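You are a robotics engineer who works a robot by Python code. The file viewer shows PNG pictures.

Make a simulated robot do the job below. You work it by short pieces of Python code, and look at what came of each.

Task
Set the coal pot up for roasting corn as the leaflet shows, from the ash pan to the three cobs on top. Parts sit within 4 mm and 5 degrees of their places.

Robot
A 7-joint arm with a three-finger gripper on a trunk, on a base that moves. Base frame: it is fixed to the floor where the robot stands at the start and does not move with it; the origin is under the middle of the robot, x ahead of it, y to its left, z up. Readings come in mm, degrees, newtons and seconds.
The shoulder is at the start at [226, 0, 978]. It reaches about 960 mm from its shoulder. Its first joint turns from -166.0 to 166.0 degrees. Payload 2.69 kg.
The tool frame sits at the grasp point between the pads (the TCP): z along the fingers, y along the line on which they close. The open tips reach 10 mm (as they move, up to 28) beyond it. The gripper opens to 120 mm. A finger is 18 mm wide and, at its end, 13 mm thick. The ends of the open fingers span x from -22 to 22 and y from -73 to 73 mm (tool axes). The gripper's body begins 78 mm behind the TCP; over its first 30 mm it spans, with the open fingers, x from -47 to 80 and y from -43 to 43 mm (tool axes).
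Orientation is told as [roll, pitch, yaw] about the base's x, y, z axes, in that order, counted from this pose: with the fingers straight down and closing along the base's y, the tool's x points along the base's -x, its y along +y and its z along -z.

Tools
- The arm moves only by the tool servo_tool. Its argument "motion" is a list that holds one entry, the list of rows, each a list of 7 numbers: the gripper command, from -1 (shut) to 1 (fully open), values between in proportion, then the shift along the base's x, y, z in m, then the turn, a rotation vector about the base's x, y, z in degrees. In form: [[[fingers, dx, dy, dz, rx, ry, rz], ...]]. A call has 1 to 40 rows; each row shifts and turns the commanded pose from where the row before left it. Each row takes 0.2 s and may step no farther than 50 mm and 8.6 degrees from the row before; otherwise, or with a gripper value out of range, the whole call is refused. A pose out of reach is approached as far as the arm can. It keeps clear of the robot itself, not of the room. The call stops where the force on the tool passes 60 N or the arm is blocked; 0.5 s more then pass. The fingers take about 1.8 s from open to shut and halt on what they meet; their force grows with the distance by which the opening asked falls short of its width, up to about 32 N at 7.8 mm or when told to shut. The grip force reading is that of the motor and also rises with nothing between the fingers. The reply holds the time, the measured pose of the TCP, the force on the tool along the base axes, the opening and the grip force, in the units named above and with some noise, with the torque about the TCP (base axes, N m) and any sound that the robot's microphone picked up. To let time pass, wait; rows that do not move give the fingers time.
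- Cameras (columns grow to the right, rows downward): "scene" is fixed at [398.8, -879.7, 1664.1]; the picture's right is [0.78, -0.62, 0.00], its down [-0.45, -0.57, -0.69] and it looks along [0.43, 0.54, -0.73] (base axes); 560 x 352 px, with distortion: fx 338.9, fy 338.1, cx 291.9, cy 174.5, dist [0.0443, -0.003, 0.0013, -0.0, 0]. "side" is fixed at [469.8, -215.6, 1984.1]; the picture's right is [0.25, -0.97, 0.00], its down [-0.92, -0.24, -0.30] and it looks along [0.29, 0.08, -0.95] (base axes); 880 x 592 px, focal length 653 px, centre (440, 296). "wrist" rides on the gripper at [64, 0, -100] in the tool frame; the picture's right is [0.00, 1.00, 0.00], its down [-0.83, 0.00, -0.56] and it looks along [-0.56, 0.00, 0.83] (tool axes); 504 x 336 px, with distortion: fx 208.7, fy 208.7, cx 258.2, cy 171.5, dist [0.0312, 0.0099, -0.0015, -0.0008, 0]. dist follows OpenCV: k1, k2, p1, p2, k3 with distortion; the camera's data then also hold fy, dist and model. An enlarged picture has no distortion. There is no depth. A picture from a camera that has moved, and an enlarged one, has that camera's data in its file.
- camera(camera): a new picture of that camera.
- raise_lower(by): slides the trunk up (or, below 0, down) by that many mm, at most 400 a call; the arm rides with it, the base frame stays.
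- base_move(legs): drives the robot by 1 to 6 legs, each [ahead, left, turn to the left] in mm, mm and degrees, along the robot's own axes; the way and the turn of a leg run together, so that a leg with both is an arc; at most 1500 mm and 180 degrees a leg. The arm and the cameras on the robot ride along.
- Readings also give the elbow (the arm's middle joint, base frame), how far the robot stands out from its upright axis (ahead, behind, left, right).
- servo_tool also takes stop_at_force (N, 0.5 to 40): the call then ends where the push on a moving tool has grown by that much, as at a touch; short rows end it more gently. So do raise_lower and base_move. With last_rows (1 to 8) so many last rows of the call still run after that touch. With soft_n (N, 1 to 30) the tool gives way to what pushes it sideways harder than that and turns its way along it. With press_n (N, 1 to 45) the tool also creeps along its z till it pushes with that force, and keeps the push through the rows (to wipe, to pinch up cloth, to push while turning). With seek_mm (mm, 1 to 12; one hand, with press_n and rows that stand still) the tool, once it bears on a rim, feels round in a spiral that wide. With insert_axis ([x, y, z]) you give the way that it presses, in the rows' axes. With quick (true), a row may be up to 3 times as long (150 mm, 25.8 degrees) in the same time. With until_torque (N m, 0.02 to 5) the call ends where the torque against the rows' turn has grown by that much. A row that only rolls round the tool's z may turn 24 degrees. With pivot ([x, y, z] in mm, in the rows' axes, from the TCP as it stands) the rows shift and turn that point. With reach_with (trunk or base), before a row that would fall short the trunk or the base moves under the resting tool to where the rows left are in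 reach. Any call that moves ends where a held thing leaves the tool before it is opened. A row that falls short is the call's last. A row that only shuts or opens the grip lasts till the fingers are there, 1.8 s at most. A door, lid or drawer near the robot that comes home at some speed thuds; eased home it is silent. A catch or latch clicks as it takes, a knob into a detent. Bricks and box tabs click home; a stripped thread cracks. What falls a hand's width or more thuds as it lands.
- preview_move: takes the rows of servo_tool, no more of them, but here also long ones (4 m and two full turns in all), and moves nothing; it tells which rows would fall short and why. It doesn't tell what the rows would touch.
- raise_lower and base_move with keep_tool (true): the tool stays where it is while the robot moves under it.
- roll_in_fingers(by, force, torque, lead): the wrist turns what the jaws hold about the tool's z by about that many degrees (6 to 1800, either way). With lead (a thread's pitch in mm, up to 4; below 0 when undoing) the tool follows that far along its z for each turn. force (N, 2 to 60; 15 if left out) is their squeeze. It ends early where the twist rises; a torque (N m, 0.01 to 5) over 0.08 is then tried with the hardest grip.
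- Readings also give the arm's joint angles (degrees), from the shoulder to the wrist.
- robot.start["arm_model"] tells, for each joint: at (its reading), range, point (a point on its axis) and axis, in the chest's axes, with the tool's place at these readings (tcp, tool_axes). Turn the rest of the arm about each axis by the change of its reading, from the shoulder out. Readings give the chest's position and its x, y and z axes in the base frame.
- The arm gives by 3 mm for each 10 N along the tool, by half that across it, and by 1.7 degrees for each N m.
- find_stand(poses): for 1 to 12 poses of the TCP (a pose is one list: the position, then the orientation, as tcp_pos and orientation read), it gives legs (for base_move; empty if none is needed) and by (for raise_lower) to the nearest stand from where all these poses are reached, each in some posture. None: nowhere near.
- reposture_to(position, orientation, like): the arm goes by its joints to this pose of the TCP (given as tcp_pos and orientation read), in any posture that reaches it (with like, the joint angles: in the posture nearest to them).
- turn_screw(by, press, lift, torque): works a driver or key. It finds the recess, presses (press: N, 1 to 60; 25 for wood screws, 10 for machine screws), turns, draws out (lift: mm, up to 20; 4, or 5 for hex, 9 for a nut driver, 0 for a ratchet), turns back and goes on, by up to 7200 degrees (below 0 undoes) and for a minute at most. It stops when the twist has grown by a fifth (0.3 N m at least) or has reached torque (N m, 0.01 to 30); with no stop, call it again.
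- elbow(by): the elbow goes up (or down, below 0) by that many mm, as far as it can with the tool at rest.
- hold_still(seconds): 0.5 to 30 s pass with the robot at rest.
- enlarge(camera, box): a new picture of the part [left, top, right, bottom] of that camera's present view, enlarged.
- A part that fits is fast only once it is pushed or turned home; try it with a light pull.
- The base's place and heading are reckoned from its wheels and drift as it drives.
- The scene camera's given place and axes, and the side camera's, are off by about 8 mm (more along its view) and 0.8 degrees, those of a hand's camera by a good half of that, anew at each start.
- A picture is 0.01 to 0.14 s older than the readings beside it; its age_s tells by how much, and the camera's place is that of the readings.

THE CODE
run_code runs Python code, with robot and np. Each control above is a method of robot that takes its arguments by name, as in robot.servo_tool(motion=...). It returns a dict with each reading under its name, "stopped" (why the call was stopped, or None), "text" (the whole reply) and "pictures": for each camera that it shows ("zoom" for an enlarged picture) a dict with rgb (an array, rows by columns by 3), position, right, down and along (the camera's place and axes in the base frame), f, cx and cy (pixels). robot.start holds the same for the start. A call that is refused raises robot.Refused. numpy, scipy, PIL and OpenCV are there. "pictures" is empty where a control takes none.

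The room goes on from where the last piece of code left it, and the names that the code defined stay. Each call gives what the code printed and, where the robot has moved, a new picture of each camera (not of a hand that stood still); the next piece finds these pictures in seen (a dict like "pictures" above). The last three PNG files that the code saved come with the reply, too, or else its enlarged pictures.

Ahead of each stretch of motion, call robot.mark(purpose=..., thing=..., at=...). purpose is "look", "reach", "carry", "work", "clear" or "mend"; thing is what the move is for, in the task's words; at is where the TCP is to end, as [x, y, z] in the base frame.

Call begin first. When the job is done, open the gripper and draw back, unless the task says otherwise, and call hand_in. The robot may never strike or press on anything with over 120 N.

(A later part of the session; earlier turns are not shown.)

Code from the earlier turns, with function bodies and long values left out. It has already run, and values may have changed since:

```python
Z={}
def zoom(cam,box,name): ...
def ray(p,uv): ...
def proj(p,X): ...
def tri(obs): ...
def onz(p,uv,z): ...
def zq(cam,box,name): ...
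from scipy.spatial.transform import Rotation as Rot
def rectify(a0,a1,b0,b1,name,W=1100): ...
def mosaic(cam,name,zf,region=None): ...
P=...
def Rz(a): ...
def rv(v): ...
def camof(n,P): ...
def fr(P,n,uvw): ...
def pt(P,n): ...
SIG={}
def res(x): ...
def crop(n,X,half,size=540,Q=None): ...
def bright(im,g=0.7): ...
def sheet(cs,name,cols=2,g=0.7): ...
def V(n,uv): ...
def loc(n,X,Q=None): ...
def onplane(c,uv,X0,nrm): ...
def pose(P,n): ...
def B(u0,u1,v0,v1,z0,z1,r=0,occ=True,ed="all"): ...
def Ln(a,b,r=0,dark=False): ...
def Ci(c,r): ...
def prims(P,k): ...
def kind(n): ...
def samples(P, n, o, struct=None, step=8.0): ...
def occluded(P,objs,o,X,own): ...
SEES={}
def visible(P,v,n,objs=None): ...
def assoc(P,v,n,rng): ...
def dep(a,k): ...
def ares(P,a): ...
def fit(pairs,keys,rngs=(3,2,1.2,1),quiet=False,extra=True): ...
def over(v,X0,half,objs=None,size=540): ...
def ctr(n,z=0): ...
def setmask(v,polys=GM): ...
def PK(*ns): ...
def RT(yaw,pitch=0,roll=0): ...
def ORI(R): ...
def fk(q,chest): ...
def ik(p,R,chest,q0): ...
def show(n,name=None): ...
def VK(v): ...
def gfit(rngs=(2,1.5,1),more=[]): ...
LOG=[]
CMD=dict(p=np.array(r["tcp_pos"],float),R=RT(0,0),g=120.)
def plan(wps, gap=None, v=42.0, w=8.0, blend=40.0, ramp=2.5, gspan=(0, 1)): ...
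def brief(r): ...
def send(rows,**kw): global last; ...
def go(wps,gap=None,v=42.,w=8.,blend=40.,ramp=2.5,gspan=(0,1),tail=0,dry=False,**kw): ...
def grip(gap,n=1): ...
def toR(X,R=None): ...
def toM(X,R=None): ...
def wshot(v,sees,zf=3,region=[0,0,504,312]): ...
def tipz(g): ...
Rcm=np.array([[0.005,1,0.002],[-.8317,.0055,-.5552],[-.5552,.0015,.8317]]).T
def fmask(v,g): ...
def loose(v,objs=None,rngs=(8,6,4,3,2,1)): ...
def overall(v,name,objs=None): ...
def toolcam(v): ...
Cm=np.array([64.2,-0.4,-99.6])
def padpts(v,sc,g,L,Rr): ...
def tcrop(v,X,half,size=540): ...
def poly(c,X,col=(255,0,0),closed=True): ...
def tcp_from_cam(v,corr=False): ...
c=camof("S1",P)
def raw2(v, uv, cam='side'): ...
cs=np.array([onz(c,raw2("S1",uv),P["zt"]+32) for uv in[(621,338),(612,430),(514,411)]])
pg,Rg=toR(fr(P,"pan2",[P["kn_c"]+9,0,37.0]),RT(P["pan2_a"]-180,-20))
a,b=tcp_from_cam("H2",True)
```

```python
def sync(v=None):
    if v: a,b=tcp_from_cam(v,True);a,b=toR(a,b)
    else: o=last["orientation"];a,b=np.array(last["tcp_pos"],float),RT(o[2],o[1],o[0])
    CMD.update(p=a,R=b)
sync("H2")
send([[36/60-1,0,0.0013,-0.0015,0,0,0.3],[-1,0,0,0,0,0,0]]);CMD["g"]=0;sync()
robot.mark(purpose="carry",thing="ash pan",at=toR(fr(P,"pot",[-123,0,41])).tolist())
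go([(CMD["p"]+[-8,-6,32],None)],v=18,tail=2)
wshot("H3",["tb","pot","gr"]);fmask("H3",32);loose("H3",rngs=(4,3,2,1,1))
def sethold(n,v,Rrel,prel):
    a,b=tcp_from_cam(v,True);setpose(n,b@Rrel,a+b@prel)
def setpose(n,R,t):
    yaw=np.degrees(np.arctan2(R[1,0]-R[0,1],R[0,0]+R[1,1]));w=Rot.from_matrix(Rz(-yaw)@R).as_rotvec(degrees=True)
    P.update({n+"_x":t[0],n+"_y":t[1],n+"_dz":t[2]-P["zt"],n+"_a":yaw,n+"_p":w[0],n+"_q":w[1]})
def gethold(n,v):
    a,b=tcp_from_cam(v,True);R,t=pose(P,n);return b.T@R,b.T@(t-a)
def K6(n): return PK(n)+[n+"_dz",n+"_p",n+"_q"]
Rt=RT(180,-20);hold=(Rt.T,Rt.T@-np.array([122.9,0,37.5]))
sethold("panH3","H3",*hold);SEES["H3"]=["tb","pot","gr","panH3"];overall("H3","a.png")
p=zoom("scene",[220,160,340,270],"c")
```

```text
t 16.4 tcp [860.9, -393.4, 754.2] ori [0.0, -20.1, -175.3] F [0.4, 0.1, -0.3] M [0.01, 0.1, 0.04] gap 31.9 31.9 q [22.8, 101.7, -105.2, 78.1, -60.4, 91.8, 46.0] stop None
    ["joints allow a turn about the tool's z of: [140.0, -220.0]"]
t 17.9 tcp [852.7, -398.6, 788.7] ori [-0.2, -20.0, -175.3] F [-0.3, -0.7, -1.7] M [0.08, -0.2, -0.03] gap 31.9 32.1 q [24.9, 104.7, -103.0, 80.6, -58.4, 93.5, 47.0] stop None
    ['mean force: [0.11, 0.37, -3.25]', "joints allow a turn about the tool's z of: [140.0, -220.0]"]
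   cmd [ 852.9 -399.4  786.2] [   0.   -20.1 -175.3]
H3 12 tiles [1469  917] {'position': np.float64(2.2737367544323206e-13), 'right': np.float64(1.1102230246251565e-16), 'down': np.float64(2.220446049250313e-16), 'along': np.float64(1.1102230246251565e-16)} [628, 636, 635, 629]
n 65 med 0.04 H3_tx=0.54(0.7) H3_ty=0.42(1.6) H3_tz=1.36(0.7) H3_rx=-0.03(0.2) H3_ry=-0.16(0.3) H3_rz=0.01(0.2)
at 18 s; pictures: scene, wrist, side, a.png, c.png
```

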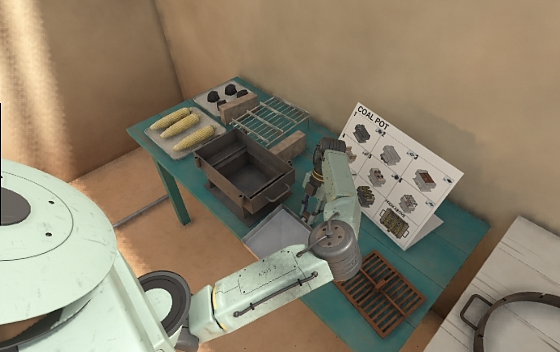

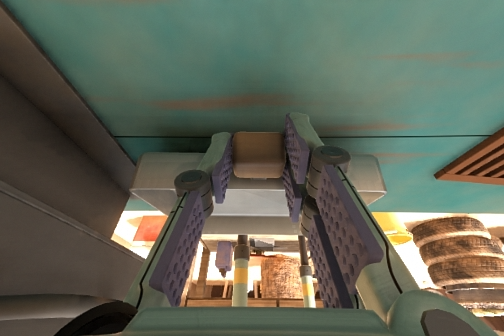

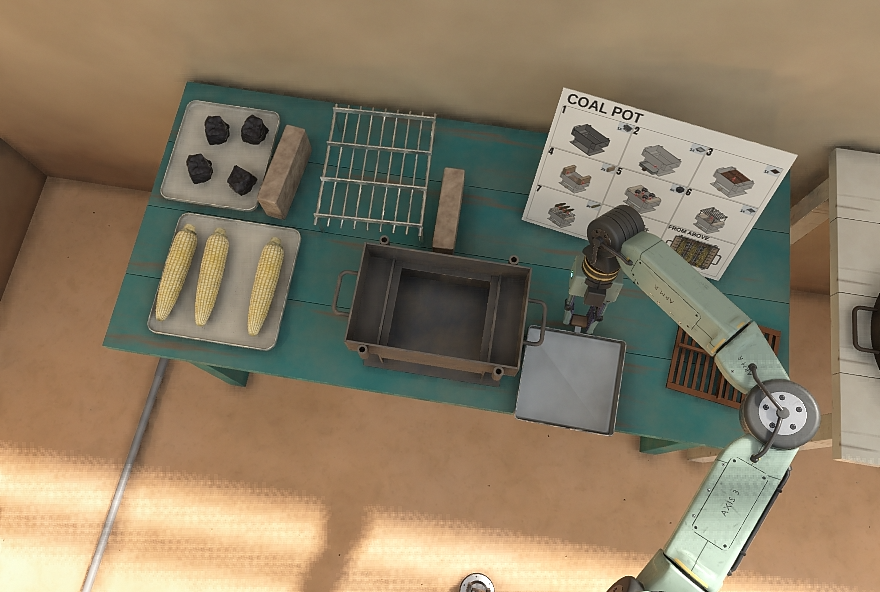

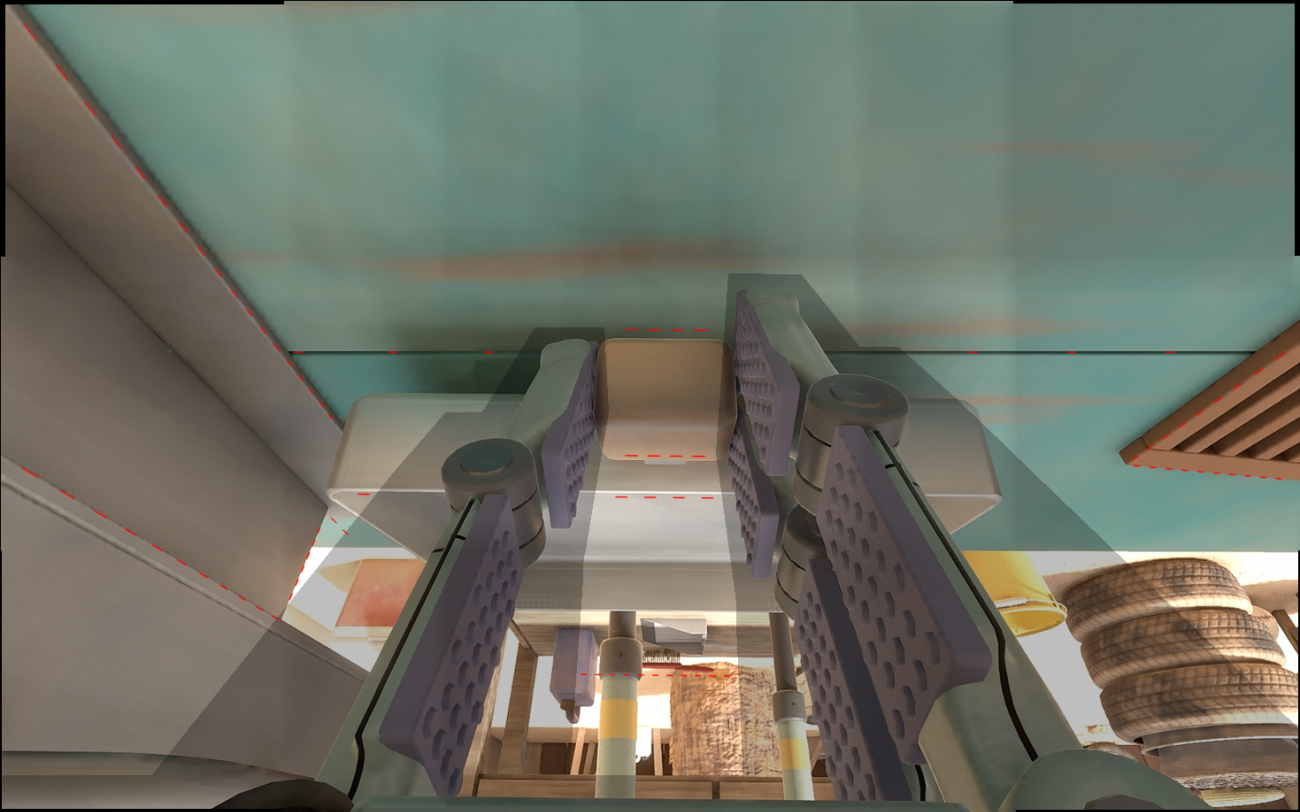

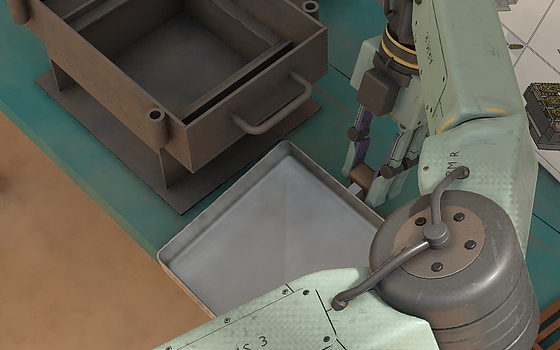

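```python
R,t=pose(P,"panH3");kc=t+R@[115,0,20];Q=R@rv([0,-9,0])@R.T;setpose("panH3",Q@R,kc+Q@(t-kc))
mosaic("side","S2",4,[470,300,690,448]);SEES["S2"]=["pot","panH3"]
mosaic("scene","C2",5,[230,185,342,255]);SEES["C2"]=["pot","panH3"]
fit([(v,"panH3") for v in("H3","S2","C2")],K6("panH3"),rngs=(5,4,3,2,1,1))
R,t=pose(P,"panH3");print("far bottom edge",t+R@[-90,0,0]-[0,0,P["zt"]],"near",t+R@[90,0,0]-[0,0,P["zt"]],loc("tb",t+R@[-90,90,0]),loc("tb",t+R@[-90,-90,0]))
print(last["text"])
overall("H3","a.png");overall("S2","b.png");overall("C2","c.png")
```

```text
S2 1 tiles [879 591] {'position': np.float64(0.0), 'right': np.float64(0.0), 'down': np.float64(0.0), 'along': np.float64(0.0)} [2614]
C2 1 tiles [559 349] {'position': np.float64(0.0), 'right': np.float64(0.0), 'down': np.float64(0.0), 'along': np.float64(0.0)} [1696]
n 193 med 0.24 panH3_x=737.00(0.2) panH3_y=-404.74(0.2) panH3_a=4.44(0.1) panH3_dz=13.92(0.3) panH3_p=0.02(0.3) panH3_q=-9.68(0.2)
far bottom edge [ 648.55 -411.6    -1.22] near [ 825.45 -397.88   29.06] [  -8.2 -204.1   -1.2] [ -11.5 -384.1   -1.3]
time_s: 17.9
tcp_pos: [852.7, -398.6, 788.7]
orientation: [-0.2, -20.0, -175.3]
wrist_force: [-0.3, -0.7, -1.7]
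mean force: [0.11, 0.37, -3.25]
moment: [0.08, -0.2, -0.03]
finger_gap: 31.9
finger_force: 32.1
joint angles: [24.9, 104.7, -103.0, 80.6, -58.4, 93.5, 47.0]
elbow: [689.8, -652.9, 1061.1]
joints allow a turn about the tool's z of: [140.0, -220.0]
trunk travel left (down, up): [-555.0, 58.0]
robot x, y, heading: [130.5, -535.5, 0.1]
stands out: [862.0, 306.0, 306.0, 306.0]
chest position: [256.6, -536.7, 978.3]
chest axes: [[1.0, -0.0013, -0.0003], [0.0013, 1.0, -0.0001], [0.0003, 0.0001, 1.0]]
at 18 s; pictures: a.png, b.png, c.png
```

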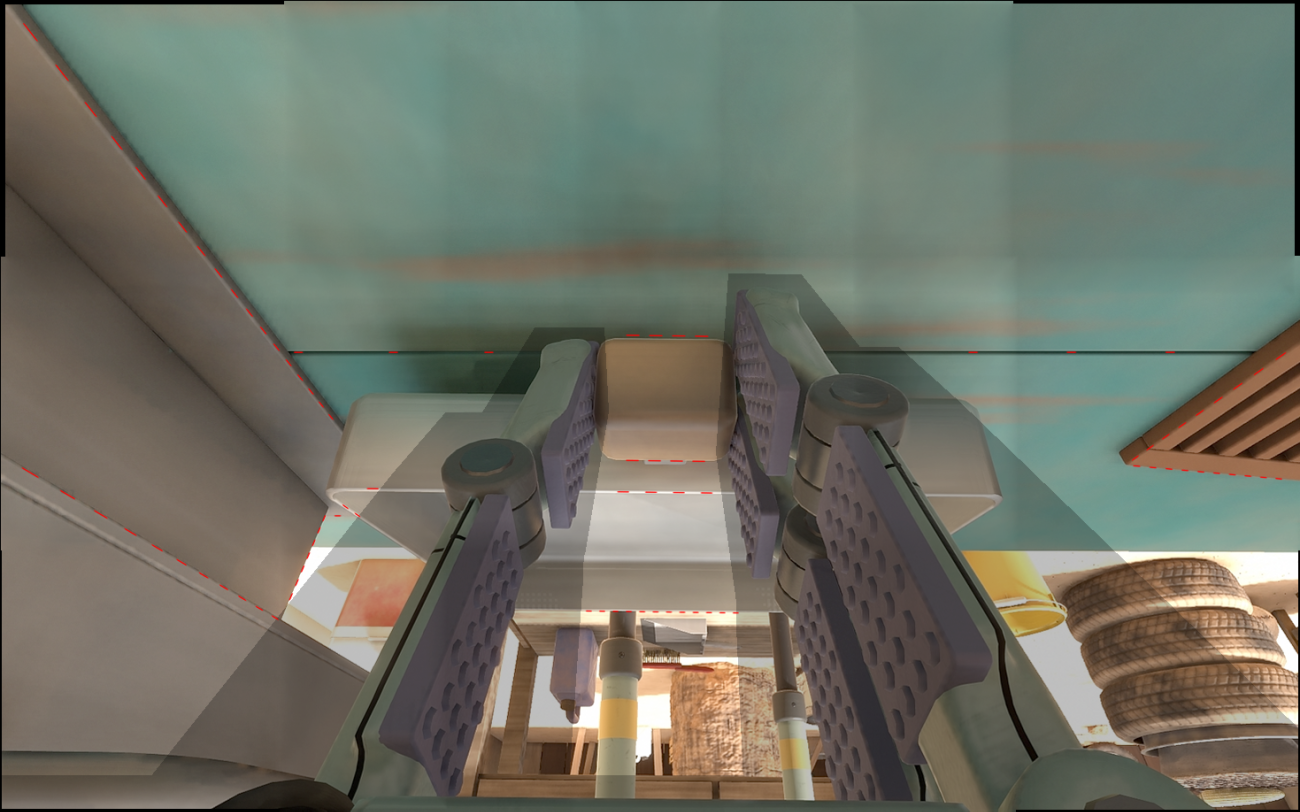

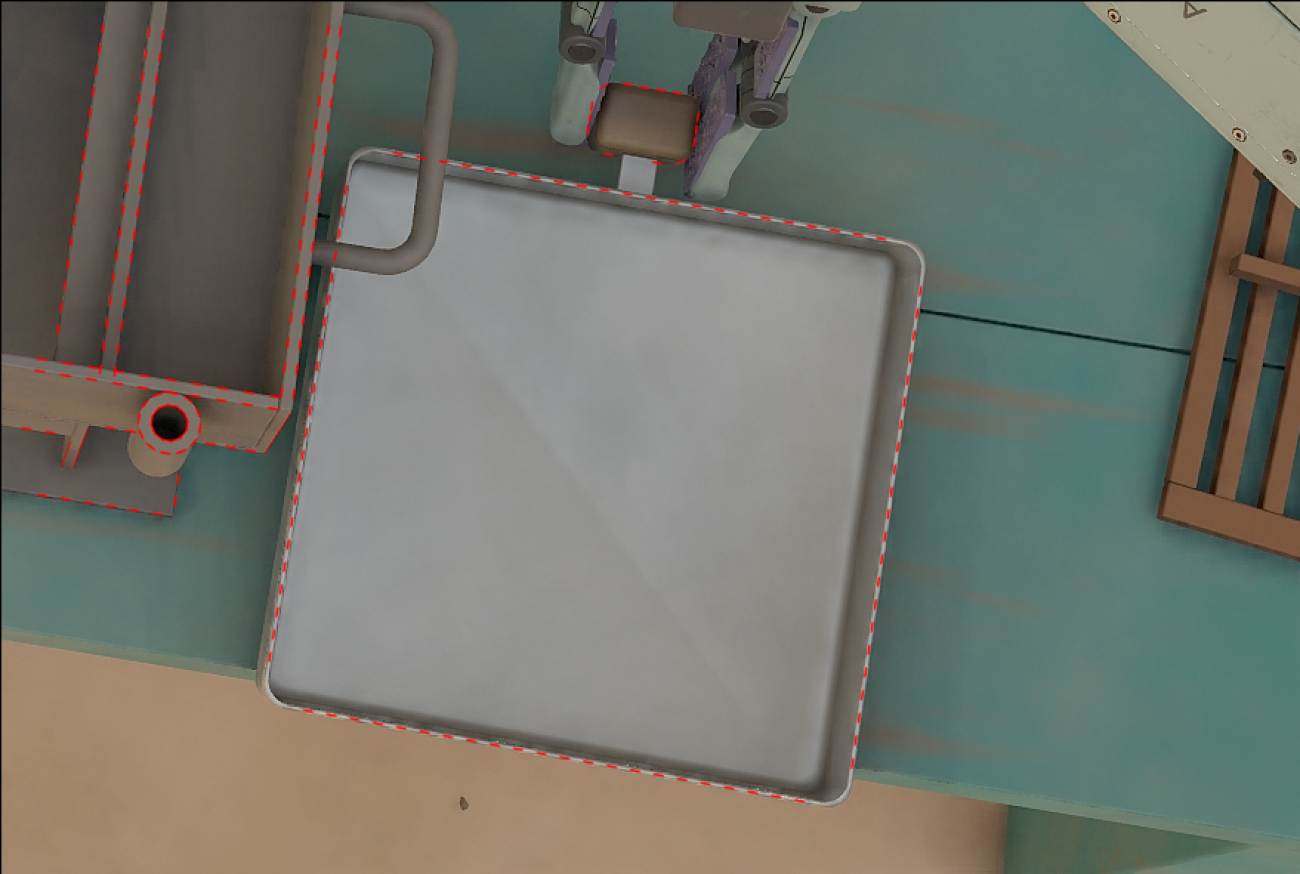

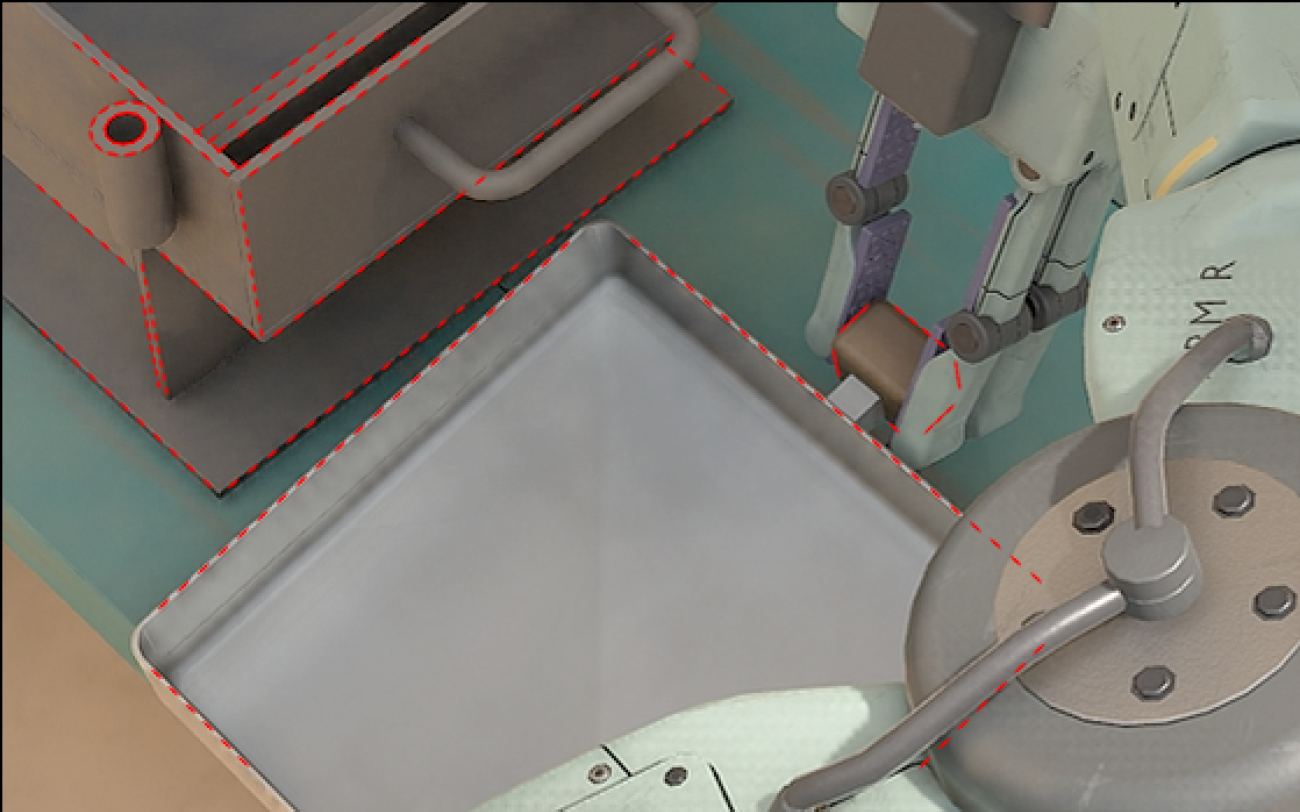

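```python
def tcp_for(R,t,hold):
    Rt=R@hold[0].T;return toR(t-Rt@hold[1],Rt)
hold=gethold("panH3","H3");sync("H3")
P.update(pan3_x=739.,pan3_y=-405.,pan3_a=4.44)
pg,Rg=toR(fr(P,"pan3",[107.5,0,35.5]),RT(P["pan3_a"]+90))
robot.mark(purpose="mend",thing="ash pan",at=pg.tolist())
a,b=tcp_for(*pose(P,"pan3"),hold);print(a,ORI(b))
go([(a+[0,0,.5],b)],v=12,w=3)
grip(56);sync()
y0=ORI(CMD["R"])[2]
go([(CMD["p"]+[3,0,38],RT(y0,-4)),(pg+[0,0,42],Rg)],gap=58,v=25,blend=12)
wshot("H4",["tb","pot","pan3"]);fmask("H4",58);loose("H4",["tb","pot"],rngs=(4,3,2,1,1))
fit([("H4","pan3")],PK("pan3"),rngs=(4,3,2,1,1))
a,b=tcp_from_cam("H4",True);print("tcp in pan",loc("pan3",a),ORI(b))
overall("H4","a.png")
```

```text
[ 862.61 -397.39  753.36] [  -0.05  -29.68 -175.28]
t 19.4 tcp [861.1, -398.5, 756.2] ori [0.1, -29.8, -175.1] F [-3.4, 0.4, 5.5] M [0.01, -0.11, -0.07] gap 31.9 32.1 q [18.5, 98.5, -106.3, 67.1, -56.1, 101.3, 41.0] stop None
    ["joints allow a turn about the tool's z of: [150.0, -220.0]"]
   cmd [ 862.61 -397.39  753.86] [  -0.05  -29.68 -175.28]
t 21.1 tcp [861.1, -398.6, 756.5] ori [0.1, -29.8, -175.1] F [0.2, -0.2, 0.4] M [-0.01, 0.02, -0.02] gap 55.6 0.0 q [18.6, 98.6, -106.3, 67.4, -56.1, 101.3, 41.1] stop None
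    ['mean force: [0.1, 0.31, -0.46]', "joints allow a turn about the tool's z of: [150.0, -220.0]"]
t 25.2 tcp [846.0, -398.6, 792.9] ori [-0.2, -0.1, 94.4] F [-0.5, -0.6, 0.4] M [0.01, 0.01, 0.02] gap 58.7 0.0 q [34.0, 111.3, -100.6, 101.7, -70.8, 75.9, 148.9] stop None
    ["joints allow a turn about the tool's z of: [30.0, -320.0]"]
   cmd [ 843.24 -399.14  796.14] [ 0.   0.  94.5]
H4 12 tiles [1469  917] {'position': np.float64(2.2737367544323206e-13), 'right': np.float64(1.1102230246251565e-16), 'down': np.float64(0.0), 'along': np.float64(1.1102230246251565e-16)} [628, 636, 635, 629]
n 41 med 0.18 H4_tx=-0.87(2.4) H4_ty=-0.38(3.5) H4_tz=0.51(1.0) H4_rx=0.04(0.6) H4_ry=-0.09(0.4) H4_rz=0.14(0.4)
n 48 med 0.25 pan3_x=737.88(0.1) pan3_y=-406.55(0.6) pan3_a=4.68(0.2)
tcp in pan [110.8   1.5  74.3] [-0.21 -0.14 94.43]
at 25 s; pictures: scene, wrist, side, a.png
```

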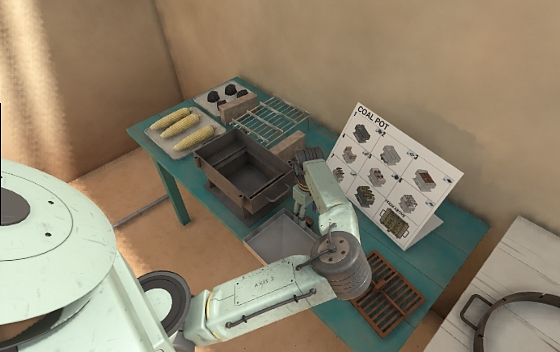

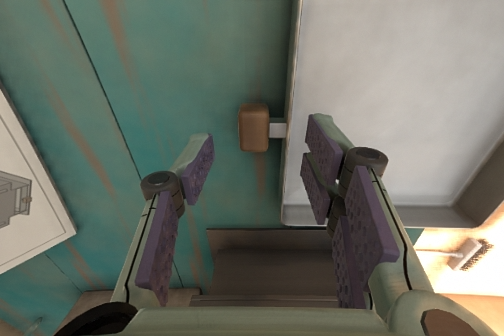

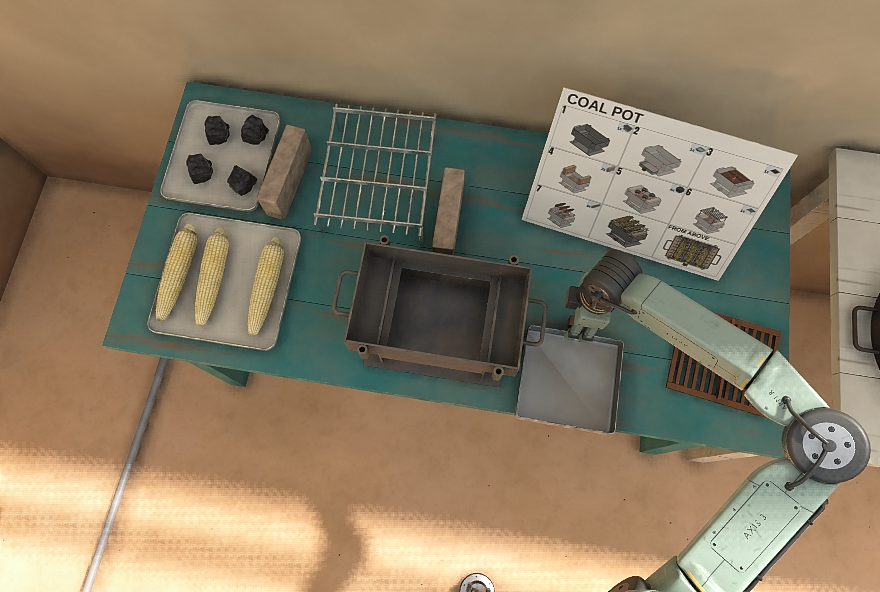

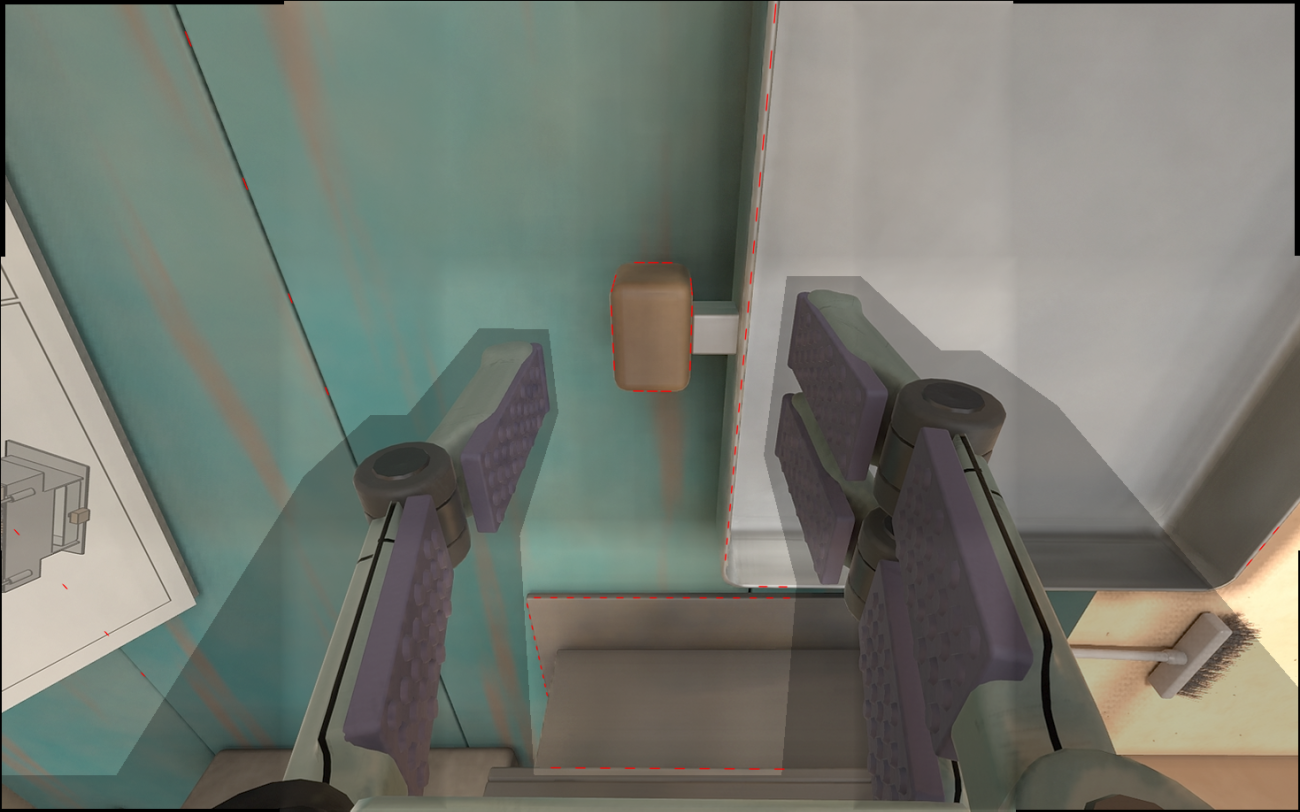

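```python
CUM=dict(p=np.zeros(3),R=np.eye(3))
def send(rows,**kw):
    global last
    last=robot.servo_tool(motion=[rows],**kw)
    for r_ in rows: CUM["p"]=CUM["p"]+np.array(r_[1:4])*1000;CUM["R"]=rv(r_[4:])@CUM["R"]
    LOG.append({k:v for k,v in last.items() if k!="pictures"});LOG[-1]["cum"]=dict(CUM);brief(last);print("    meas-cum",np.array(last["tcp_pos"])-CUM["p"]);return last
sync("H4")
pg,Rg=toR(fr(P,"pan3",[107.5,0,35.5]),RT(P["pan3_a"]+90))
go([(pg,Rg)],gap=52,v=18)
grip(0)
if 30<last["finger_gap"]<40:
    robot.mark(purpose="carry",thing="ash pan",at=toR(fr(P,"pot",[-152,0,40])).tolist())
    go([(CMD["p"]+[0,-14,30],None)],v=16,tail=2)
wshot("H5",["tb","pot"]);fmask("H5",36);loose("H5",rngs=(4,3,2,1,1))
Rt=RT(90);hold=(Rt.T,Rt.T@-np.array([107.5,0,35.5]))
sethold("panH5","H5",*hold);SEES["H5"]=["tb","pot","panH5"];overall("H5","a.png")
mosaic("scene","C3",5,[230,185,342,255]);SEES["C3"]=["pot","panH5"];overall("C3","b.png")
```

```text
t 26.5 tcp [842.0, -399.4, 752.4] ori [0.3, 0.3, 94.4] F [-0.5, -0.1, -0.3] M [0.0, -0.01, -0.01] gap 52.8 0.0 q [33.0, 108.7, -104.3, 102.6, -74.0, 73.0, 150.3] stop None
    ["joints allow a turn about the tool's z of: [30.0, -320.0]"]
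    meas-cum [ 845.16 -397.59  791.23]
   cmd [ 842.09 -400.24  754.14] [ 0.    0.   94.74]
t 27.5 tcp [841.9, -399.4, 752.4] ori [0.1, 0.3, 94.8] F [0.1, 0.4, 0.1] M [-0.12, 0.35, -0.02] gap 38.1 31.7 q [33.0, 108.7, -104.3, 102.6, -74.0, 73.0, 150.0] stop None
    ['mean force: [-0.14, -0.03, 0.03]', "joints allow a turn about the tool's z of: [30.0, -320.0]"]
    meas-cum [ 845.06 -397.59  791.23]
t 29.2 tcp [843.2, -414.2, 782.3] ori [0.0, 0.2, 94.7] F [-0.1, -0.3, -3.5] M [0.07, -0.39, -0.02] gap 38.1 31.9 q [36.0, 110.6, -100.9, 103.2, -71.9, 75.5, 148.1] stop None
    ['mean force: [0.11, 0.44, -3.75]', "joints allow a turn about the tool's z of: [30.0, -320.0]"]
    meas-cum [ 846.36 -398.39  791.13]
   cmd [ 842.09 -414.24  784.14] [ 0.    0.   94.74]
H5 12 tiles [1469  917] {'position': np.float64(2.2737367544323206e-13), 'right': np.float64(5.421010862427522e-20), 'down': np.float64(1.3877787807814457e-17), 'along': np.float64(2.220446049250313e-16)} [628, 636, 635, 629]
n 18 med 0.05 H5_tx=0.16(2.1) H5_ty=-1.12(4.4) H5_tz=2.33(1.2) H5_rx=-0.14(0.5) H5_ry=-0.00(0.6) H5_rz=-0.04(0.5)
C3 1 tiles [559 349] {'position': np.float64(0.0), 'right': np.float64(0.0), 'down': np.float64(0.0), 'along': np.float64(0.0)} [1696]
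at 29 s; pictures: scene, wrist, side, a.png, b.png
```

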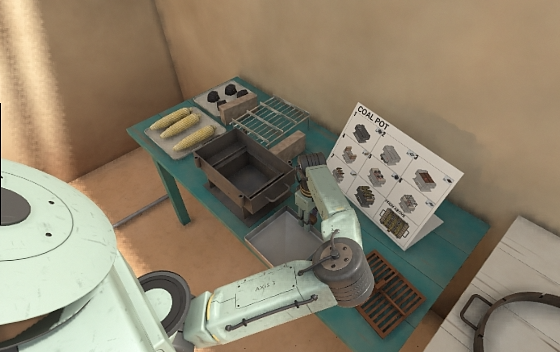

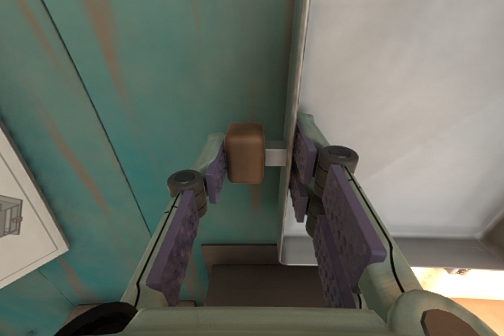

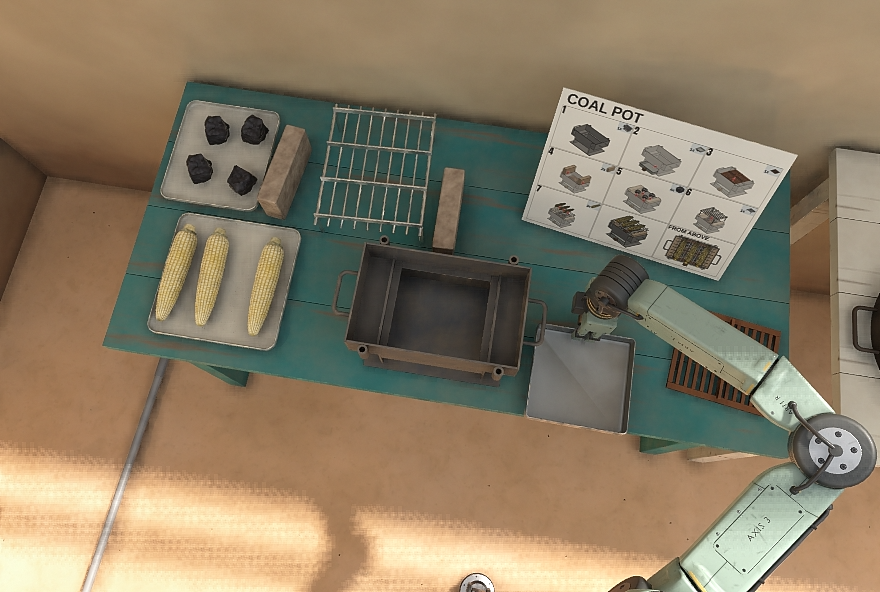

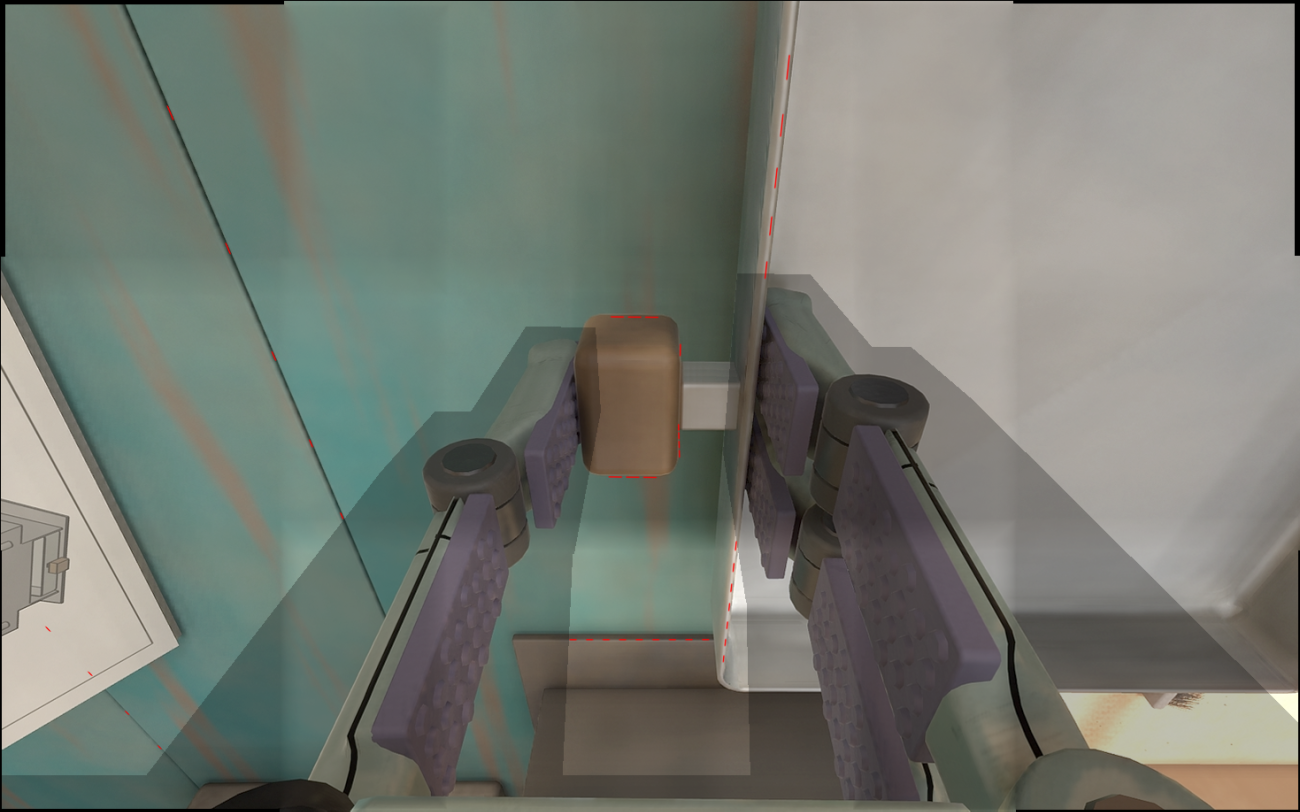

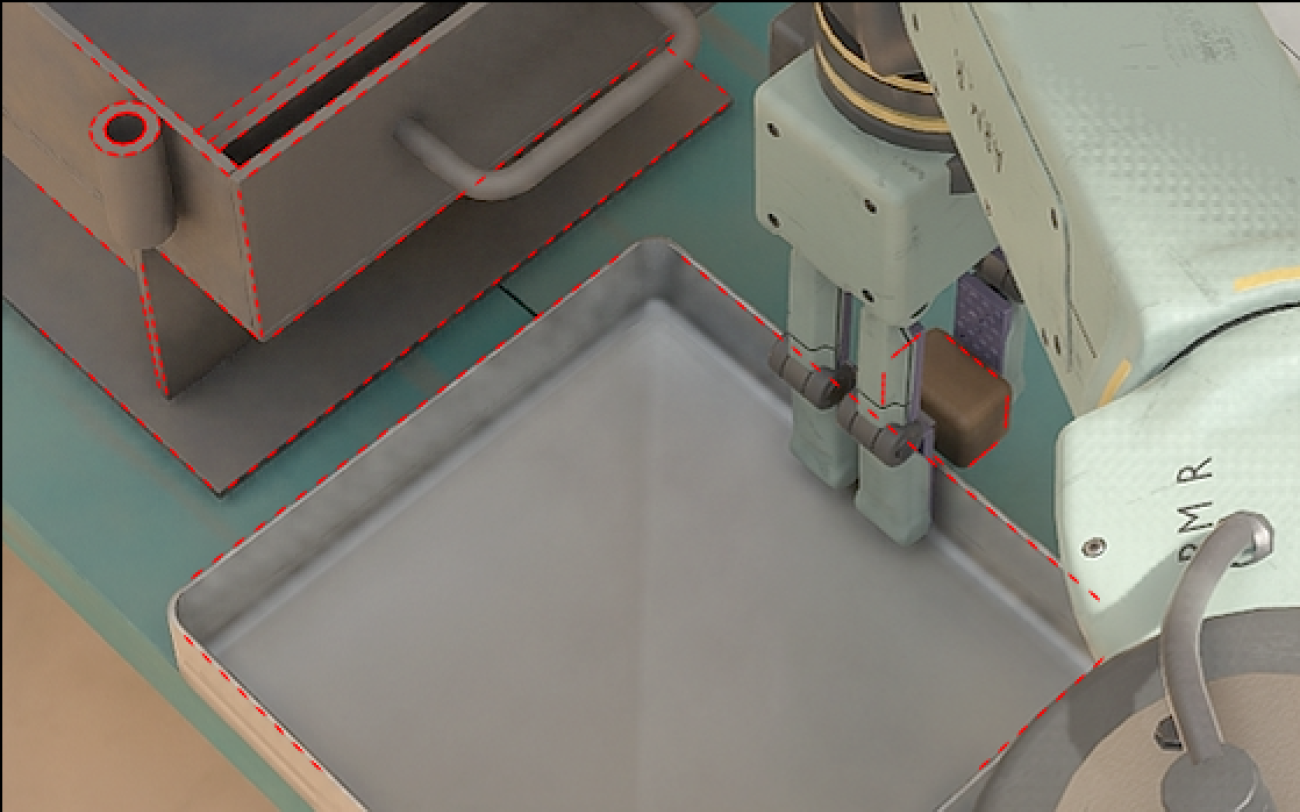

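```python
def PT(u,v,z,yaw,pitch=0,roll=0): return toR(fr(P,"pot",[u,v,z]),RT(P["pot_a"]+yaw,pitch,roll))
wp=[PT(-110,-297,80,90+35),PT(-250,-245,80,90+85),PT(-350,-120,68,90+140),PT(-322,0,52,90+180)]
pp,RR=go(wp,v=36,w=7,dry=True)
for a,b in zip(pp,RR):
    a,b=toM(a,b);R=b@hold[0];t=a+b@hold[1]
    C=np.array([loc("pot",t+R@[s*90*f1,q*93*f2,0]) for s in(1,-1) for q in(1,-1) for f1,f2 in[(1,1),(1,.5),(1,0),(.5,1),(0,1)]])
    d=np.linalg.norm(np.maximum(np.abs(C[:,:2])-[95,155],0),axis=1).min()
    G=np.array([loc("pot",a+b@[x,y,-90]) for x,y in[(-47,43),(-47,-43),(47,43),(47,-43),(85,20),(85,-20)]]);dg=np.linalg.norm(np.maximum(np.abs(G[:,:2])-[113,195],0),axis=1).min()
    print(int(d),int(dg),end=" | ")
```

```text
29 rows; would fall short: row 12, 13, 14, 15, 16, 18 (row 12: joint 4 at its end (1 is at the shoulder); short by 7.0 mm and 2.0 degrees; another posture of the arm reaches the last pose; with reach_with the robot looks for a place from which the rows are in reach)
31 38 | 33 38 | 36 37 | 43 36 | 51 36 | 67 36 | 95 36 | 122 33 | 142 40 | 155 59 | 160 64 | 159 54 | 151 57 | 139 61 | 126 60 | 113 68 | 104 79 | 104 89 | 106 102 | 101 117 | 88 133 | 69 150 | 41 163 | 33 169 | 26 167 | 23 166 | 22 165 | 25 165 | 28 165 | 29 166 |
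at 29 s; pictures: scene, wrist, side
```

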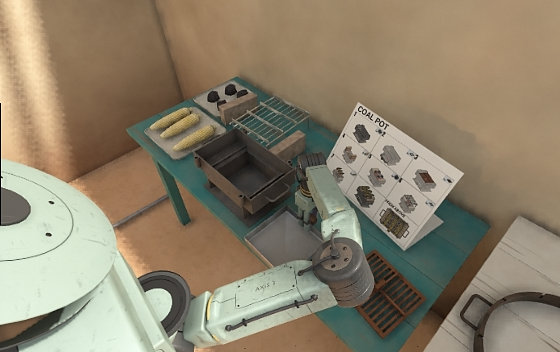

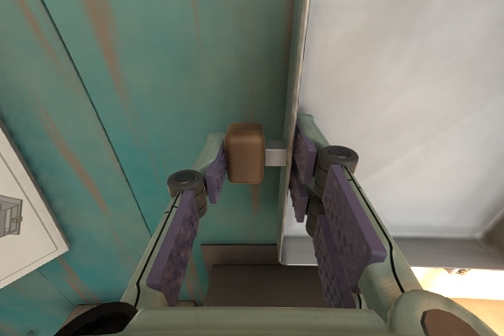

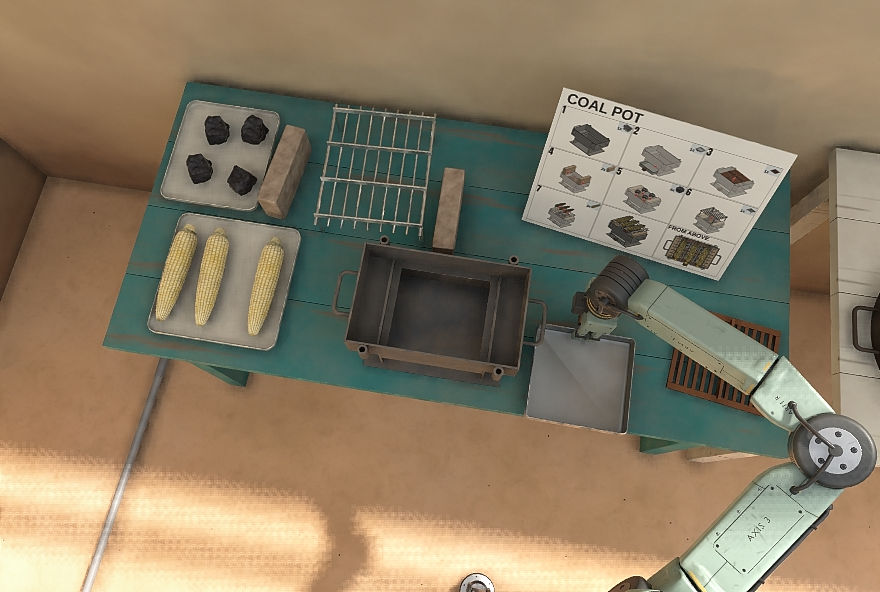

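```python
wp=[PT(-115,-285,80,90+35),PT(-228,-185,80,90+80),PT(-332,-60,68,90+135),PT(-322,0,52,90+180)]
rows,pp,RR,_=plan(wp,v=36,w=7);pv=robot.preview_move(motion=[rows])["text"];print(pv)
ds=[]
for a,b in zip(pp,RR):
    a,b=toM(a,b);R=b@hold[0];t=a+b@hold[1]
    C=np.array([loc("pot",t+R@[s*90*f1,q*93*f2,0]) for s in(1,-1) for q in(1,-1) for f1,f2 in[(1,1),(1,.5),(1,0),(.5,1),(0,1)]])
    d=np.linalg.norm(np.maximum(np.abs(C[:,:2])-[95,155],0),axis=1).min()
    G=np.array([loc("pot",a+b@[x,y,-90]) for x,y in[(-47,43),(-47,-43),(47,43),(47,-43),(85,20),(85,-20)]]);dg=np.linalg.norm(np.maximum(np.abs(G[:,:2])-[113,195],0),axis=1).min()
    ds.append((d,dg))
print(np.min(ds,0))
if "every row" in pv and np.min(ds)>18:
    go(wp,v=36,w=7)
    wshot("H6",["tb","pot"]);fmask("H6",38);loose("H6",rngs=(5,4,3,2,1,1))
    sethold("panH6","H6",*hold);SEES["H6"]=["tb","pot","panH6"];overall("H6","a.png")
    mosaic("scene","C4",4,[140,160,280,270]);SEES["C4"]=["pot","panH6"];overall("C4","b.png")
    mosaic("side","S4",4,[310,340,530,520]);SEES["S4"]=["pot","panH6"];overall("S4","c.png")
```

```text
every row is in reach
[14.2 15.9]
at 29 s; pictures: scene, wrist, side
```

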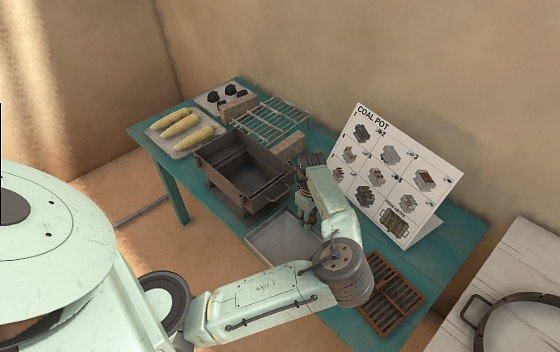

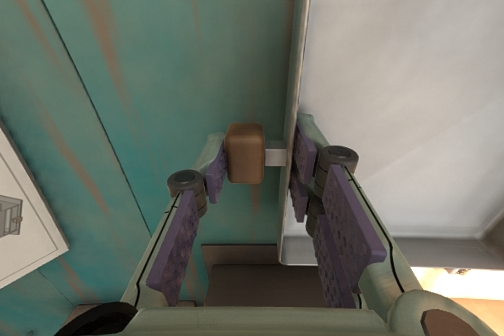

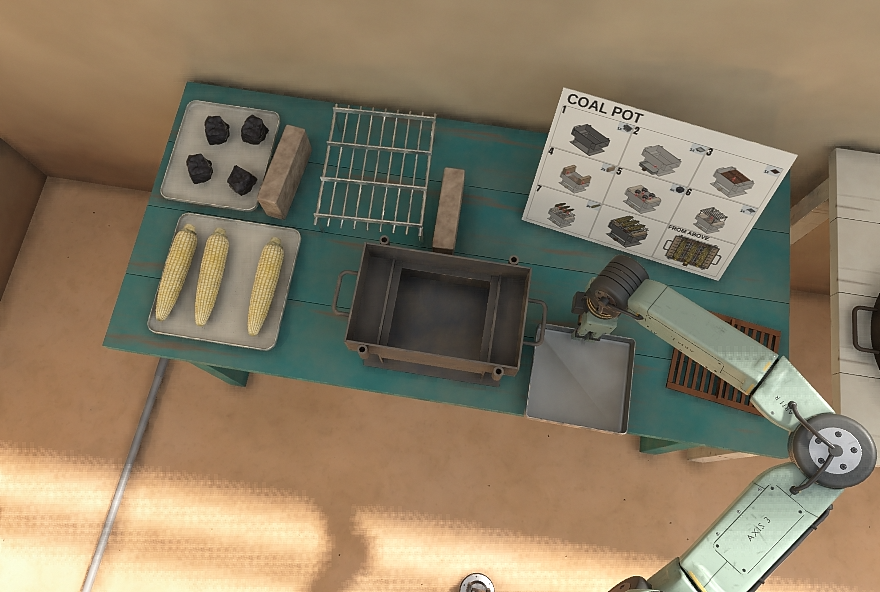

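```python
wp=[PT(-122,-292,80,90+35),PT(-235,-180,80,90+80),PT(-345,-50,68,90+135),PT(-324,0,52,90+180)]
rows,pp,RR,_=plan(wp,v=36,w=7);pv=robot.preview_move(motion=[rows])["text"];print(pv)
ds=[]
for a,b in zip(pp,RR):
    a,b=toM(a,b);R=b@hold[0];t=a+b@hold[1]
    C=np.array([loc("pot",t+R@[s*90*f1,q*93*f2,0]) for s in(1,-1) for q in(1,-1) for f1,f2 in[(1,1),(1,.5),(1,0),(.5,1),(0,1)]])
    d=np.linalg.norm(np.maximum(np.abs(C[:,:2])-[95,155],0),axis=1).min()
    G=np.array([loc("pot",a+b@[x,y,-90]) for x,y in[(-47,43),(-47,-43),(47,43),(47,-43),(85,20),(85,-20)]]);dg=np.linalg.norm(np.maximum(np.abs(G[:,:2])-[113,195],0),axis=1).min()
    ds.append((d,dg))
print(np.min(ds,0))
if "every row" in pv and np.min(ds)>17:
    go(wp,v=36,w=7)
    wshot("H6",["tb","pot"]);fmask("H6",38);loose("H6",rngs=(5,4,3,2,1,1))
    sethold("panH6","H6",*hold);SEES["H6"]=["tb","pot","panH6"];overall("H6","a.png")
    mosaic("scene","C4",4,[140,160,280,270]);SEES["C4"]=["pot","panH6"];overall("C4","b.png")
    mosaic("side","S4",4,[310,340,530,520]);SEES["S4"]=["pot","panH6"];overall("S4","c.png")
```

```text
every row is in reach
[20.9  19.02]
t 35.6 tcp [456.3, -168.8, 769.0] ori [-0.2, 0.0, -84.5] F [-0.5, -0.1, -4.6] M [-0.03, 0.41, 0.04] gap 38.1 32.6 q [-10.9, 101.7, -91.5, 127.4, -81.5, 81.6, 41.9] stop None
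    ["joints allow a turn about the tool's z of: [130.0, -210.0]"]
    meas-cum [ 844.9  -397.54  791.33]
   cmd [ 456.65 -169.69  770.64] [  0.     0.   -84.44]
H6 12 tiles [1469  917] {'position': np.float64(1.4210854715202004e-14), 'right': np.float64(1.1102230246251565e-16), 'down': np.float64(1.1102230246251565e-16), 'along': np.float64(3.3306690738754696e-16)} [628, 636, 635, 629]
n 1 med 0.06 H6_tx=-0.09(8.0) H6_ty=0.97(7.1) H6_tz=-1.38(6.1) H6_rx=0.10(0.9) H6_ry=0.10(0.9) H6_rz=0.07(1.0)
C4 2 tiles [563 439] {'position': np.float64(0.0), 'right': np.float64(0.0), 'down': np.float64(0.0), 'along': np.float64(0.0)} [1348, 1350]
S4 2 tiles [879 719] {'position': np.float64(0.0), 'right': np.float64(0.0), 'down': np.float64(0.0), 'along': np.float64(0.0)} [2614, 2614]
at 36 s; pictures: scene, wrist, side, a.png, b.png, c.png
```

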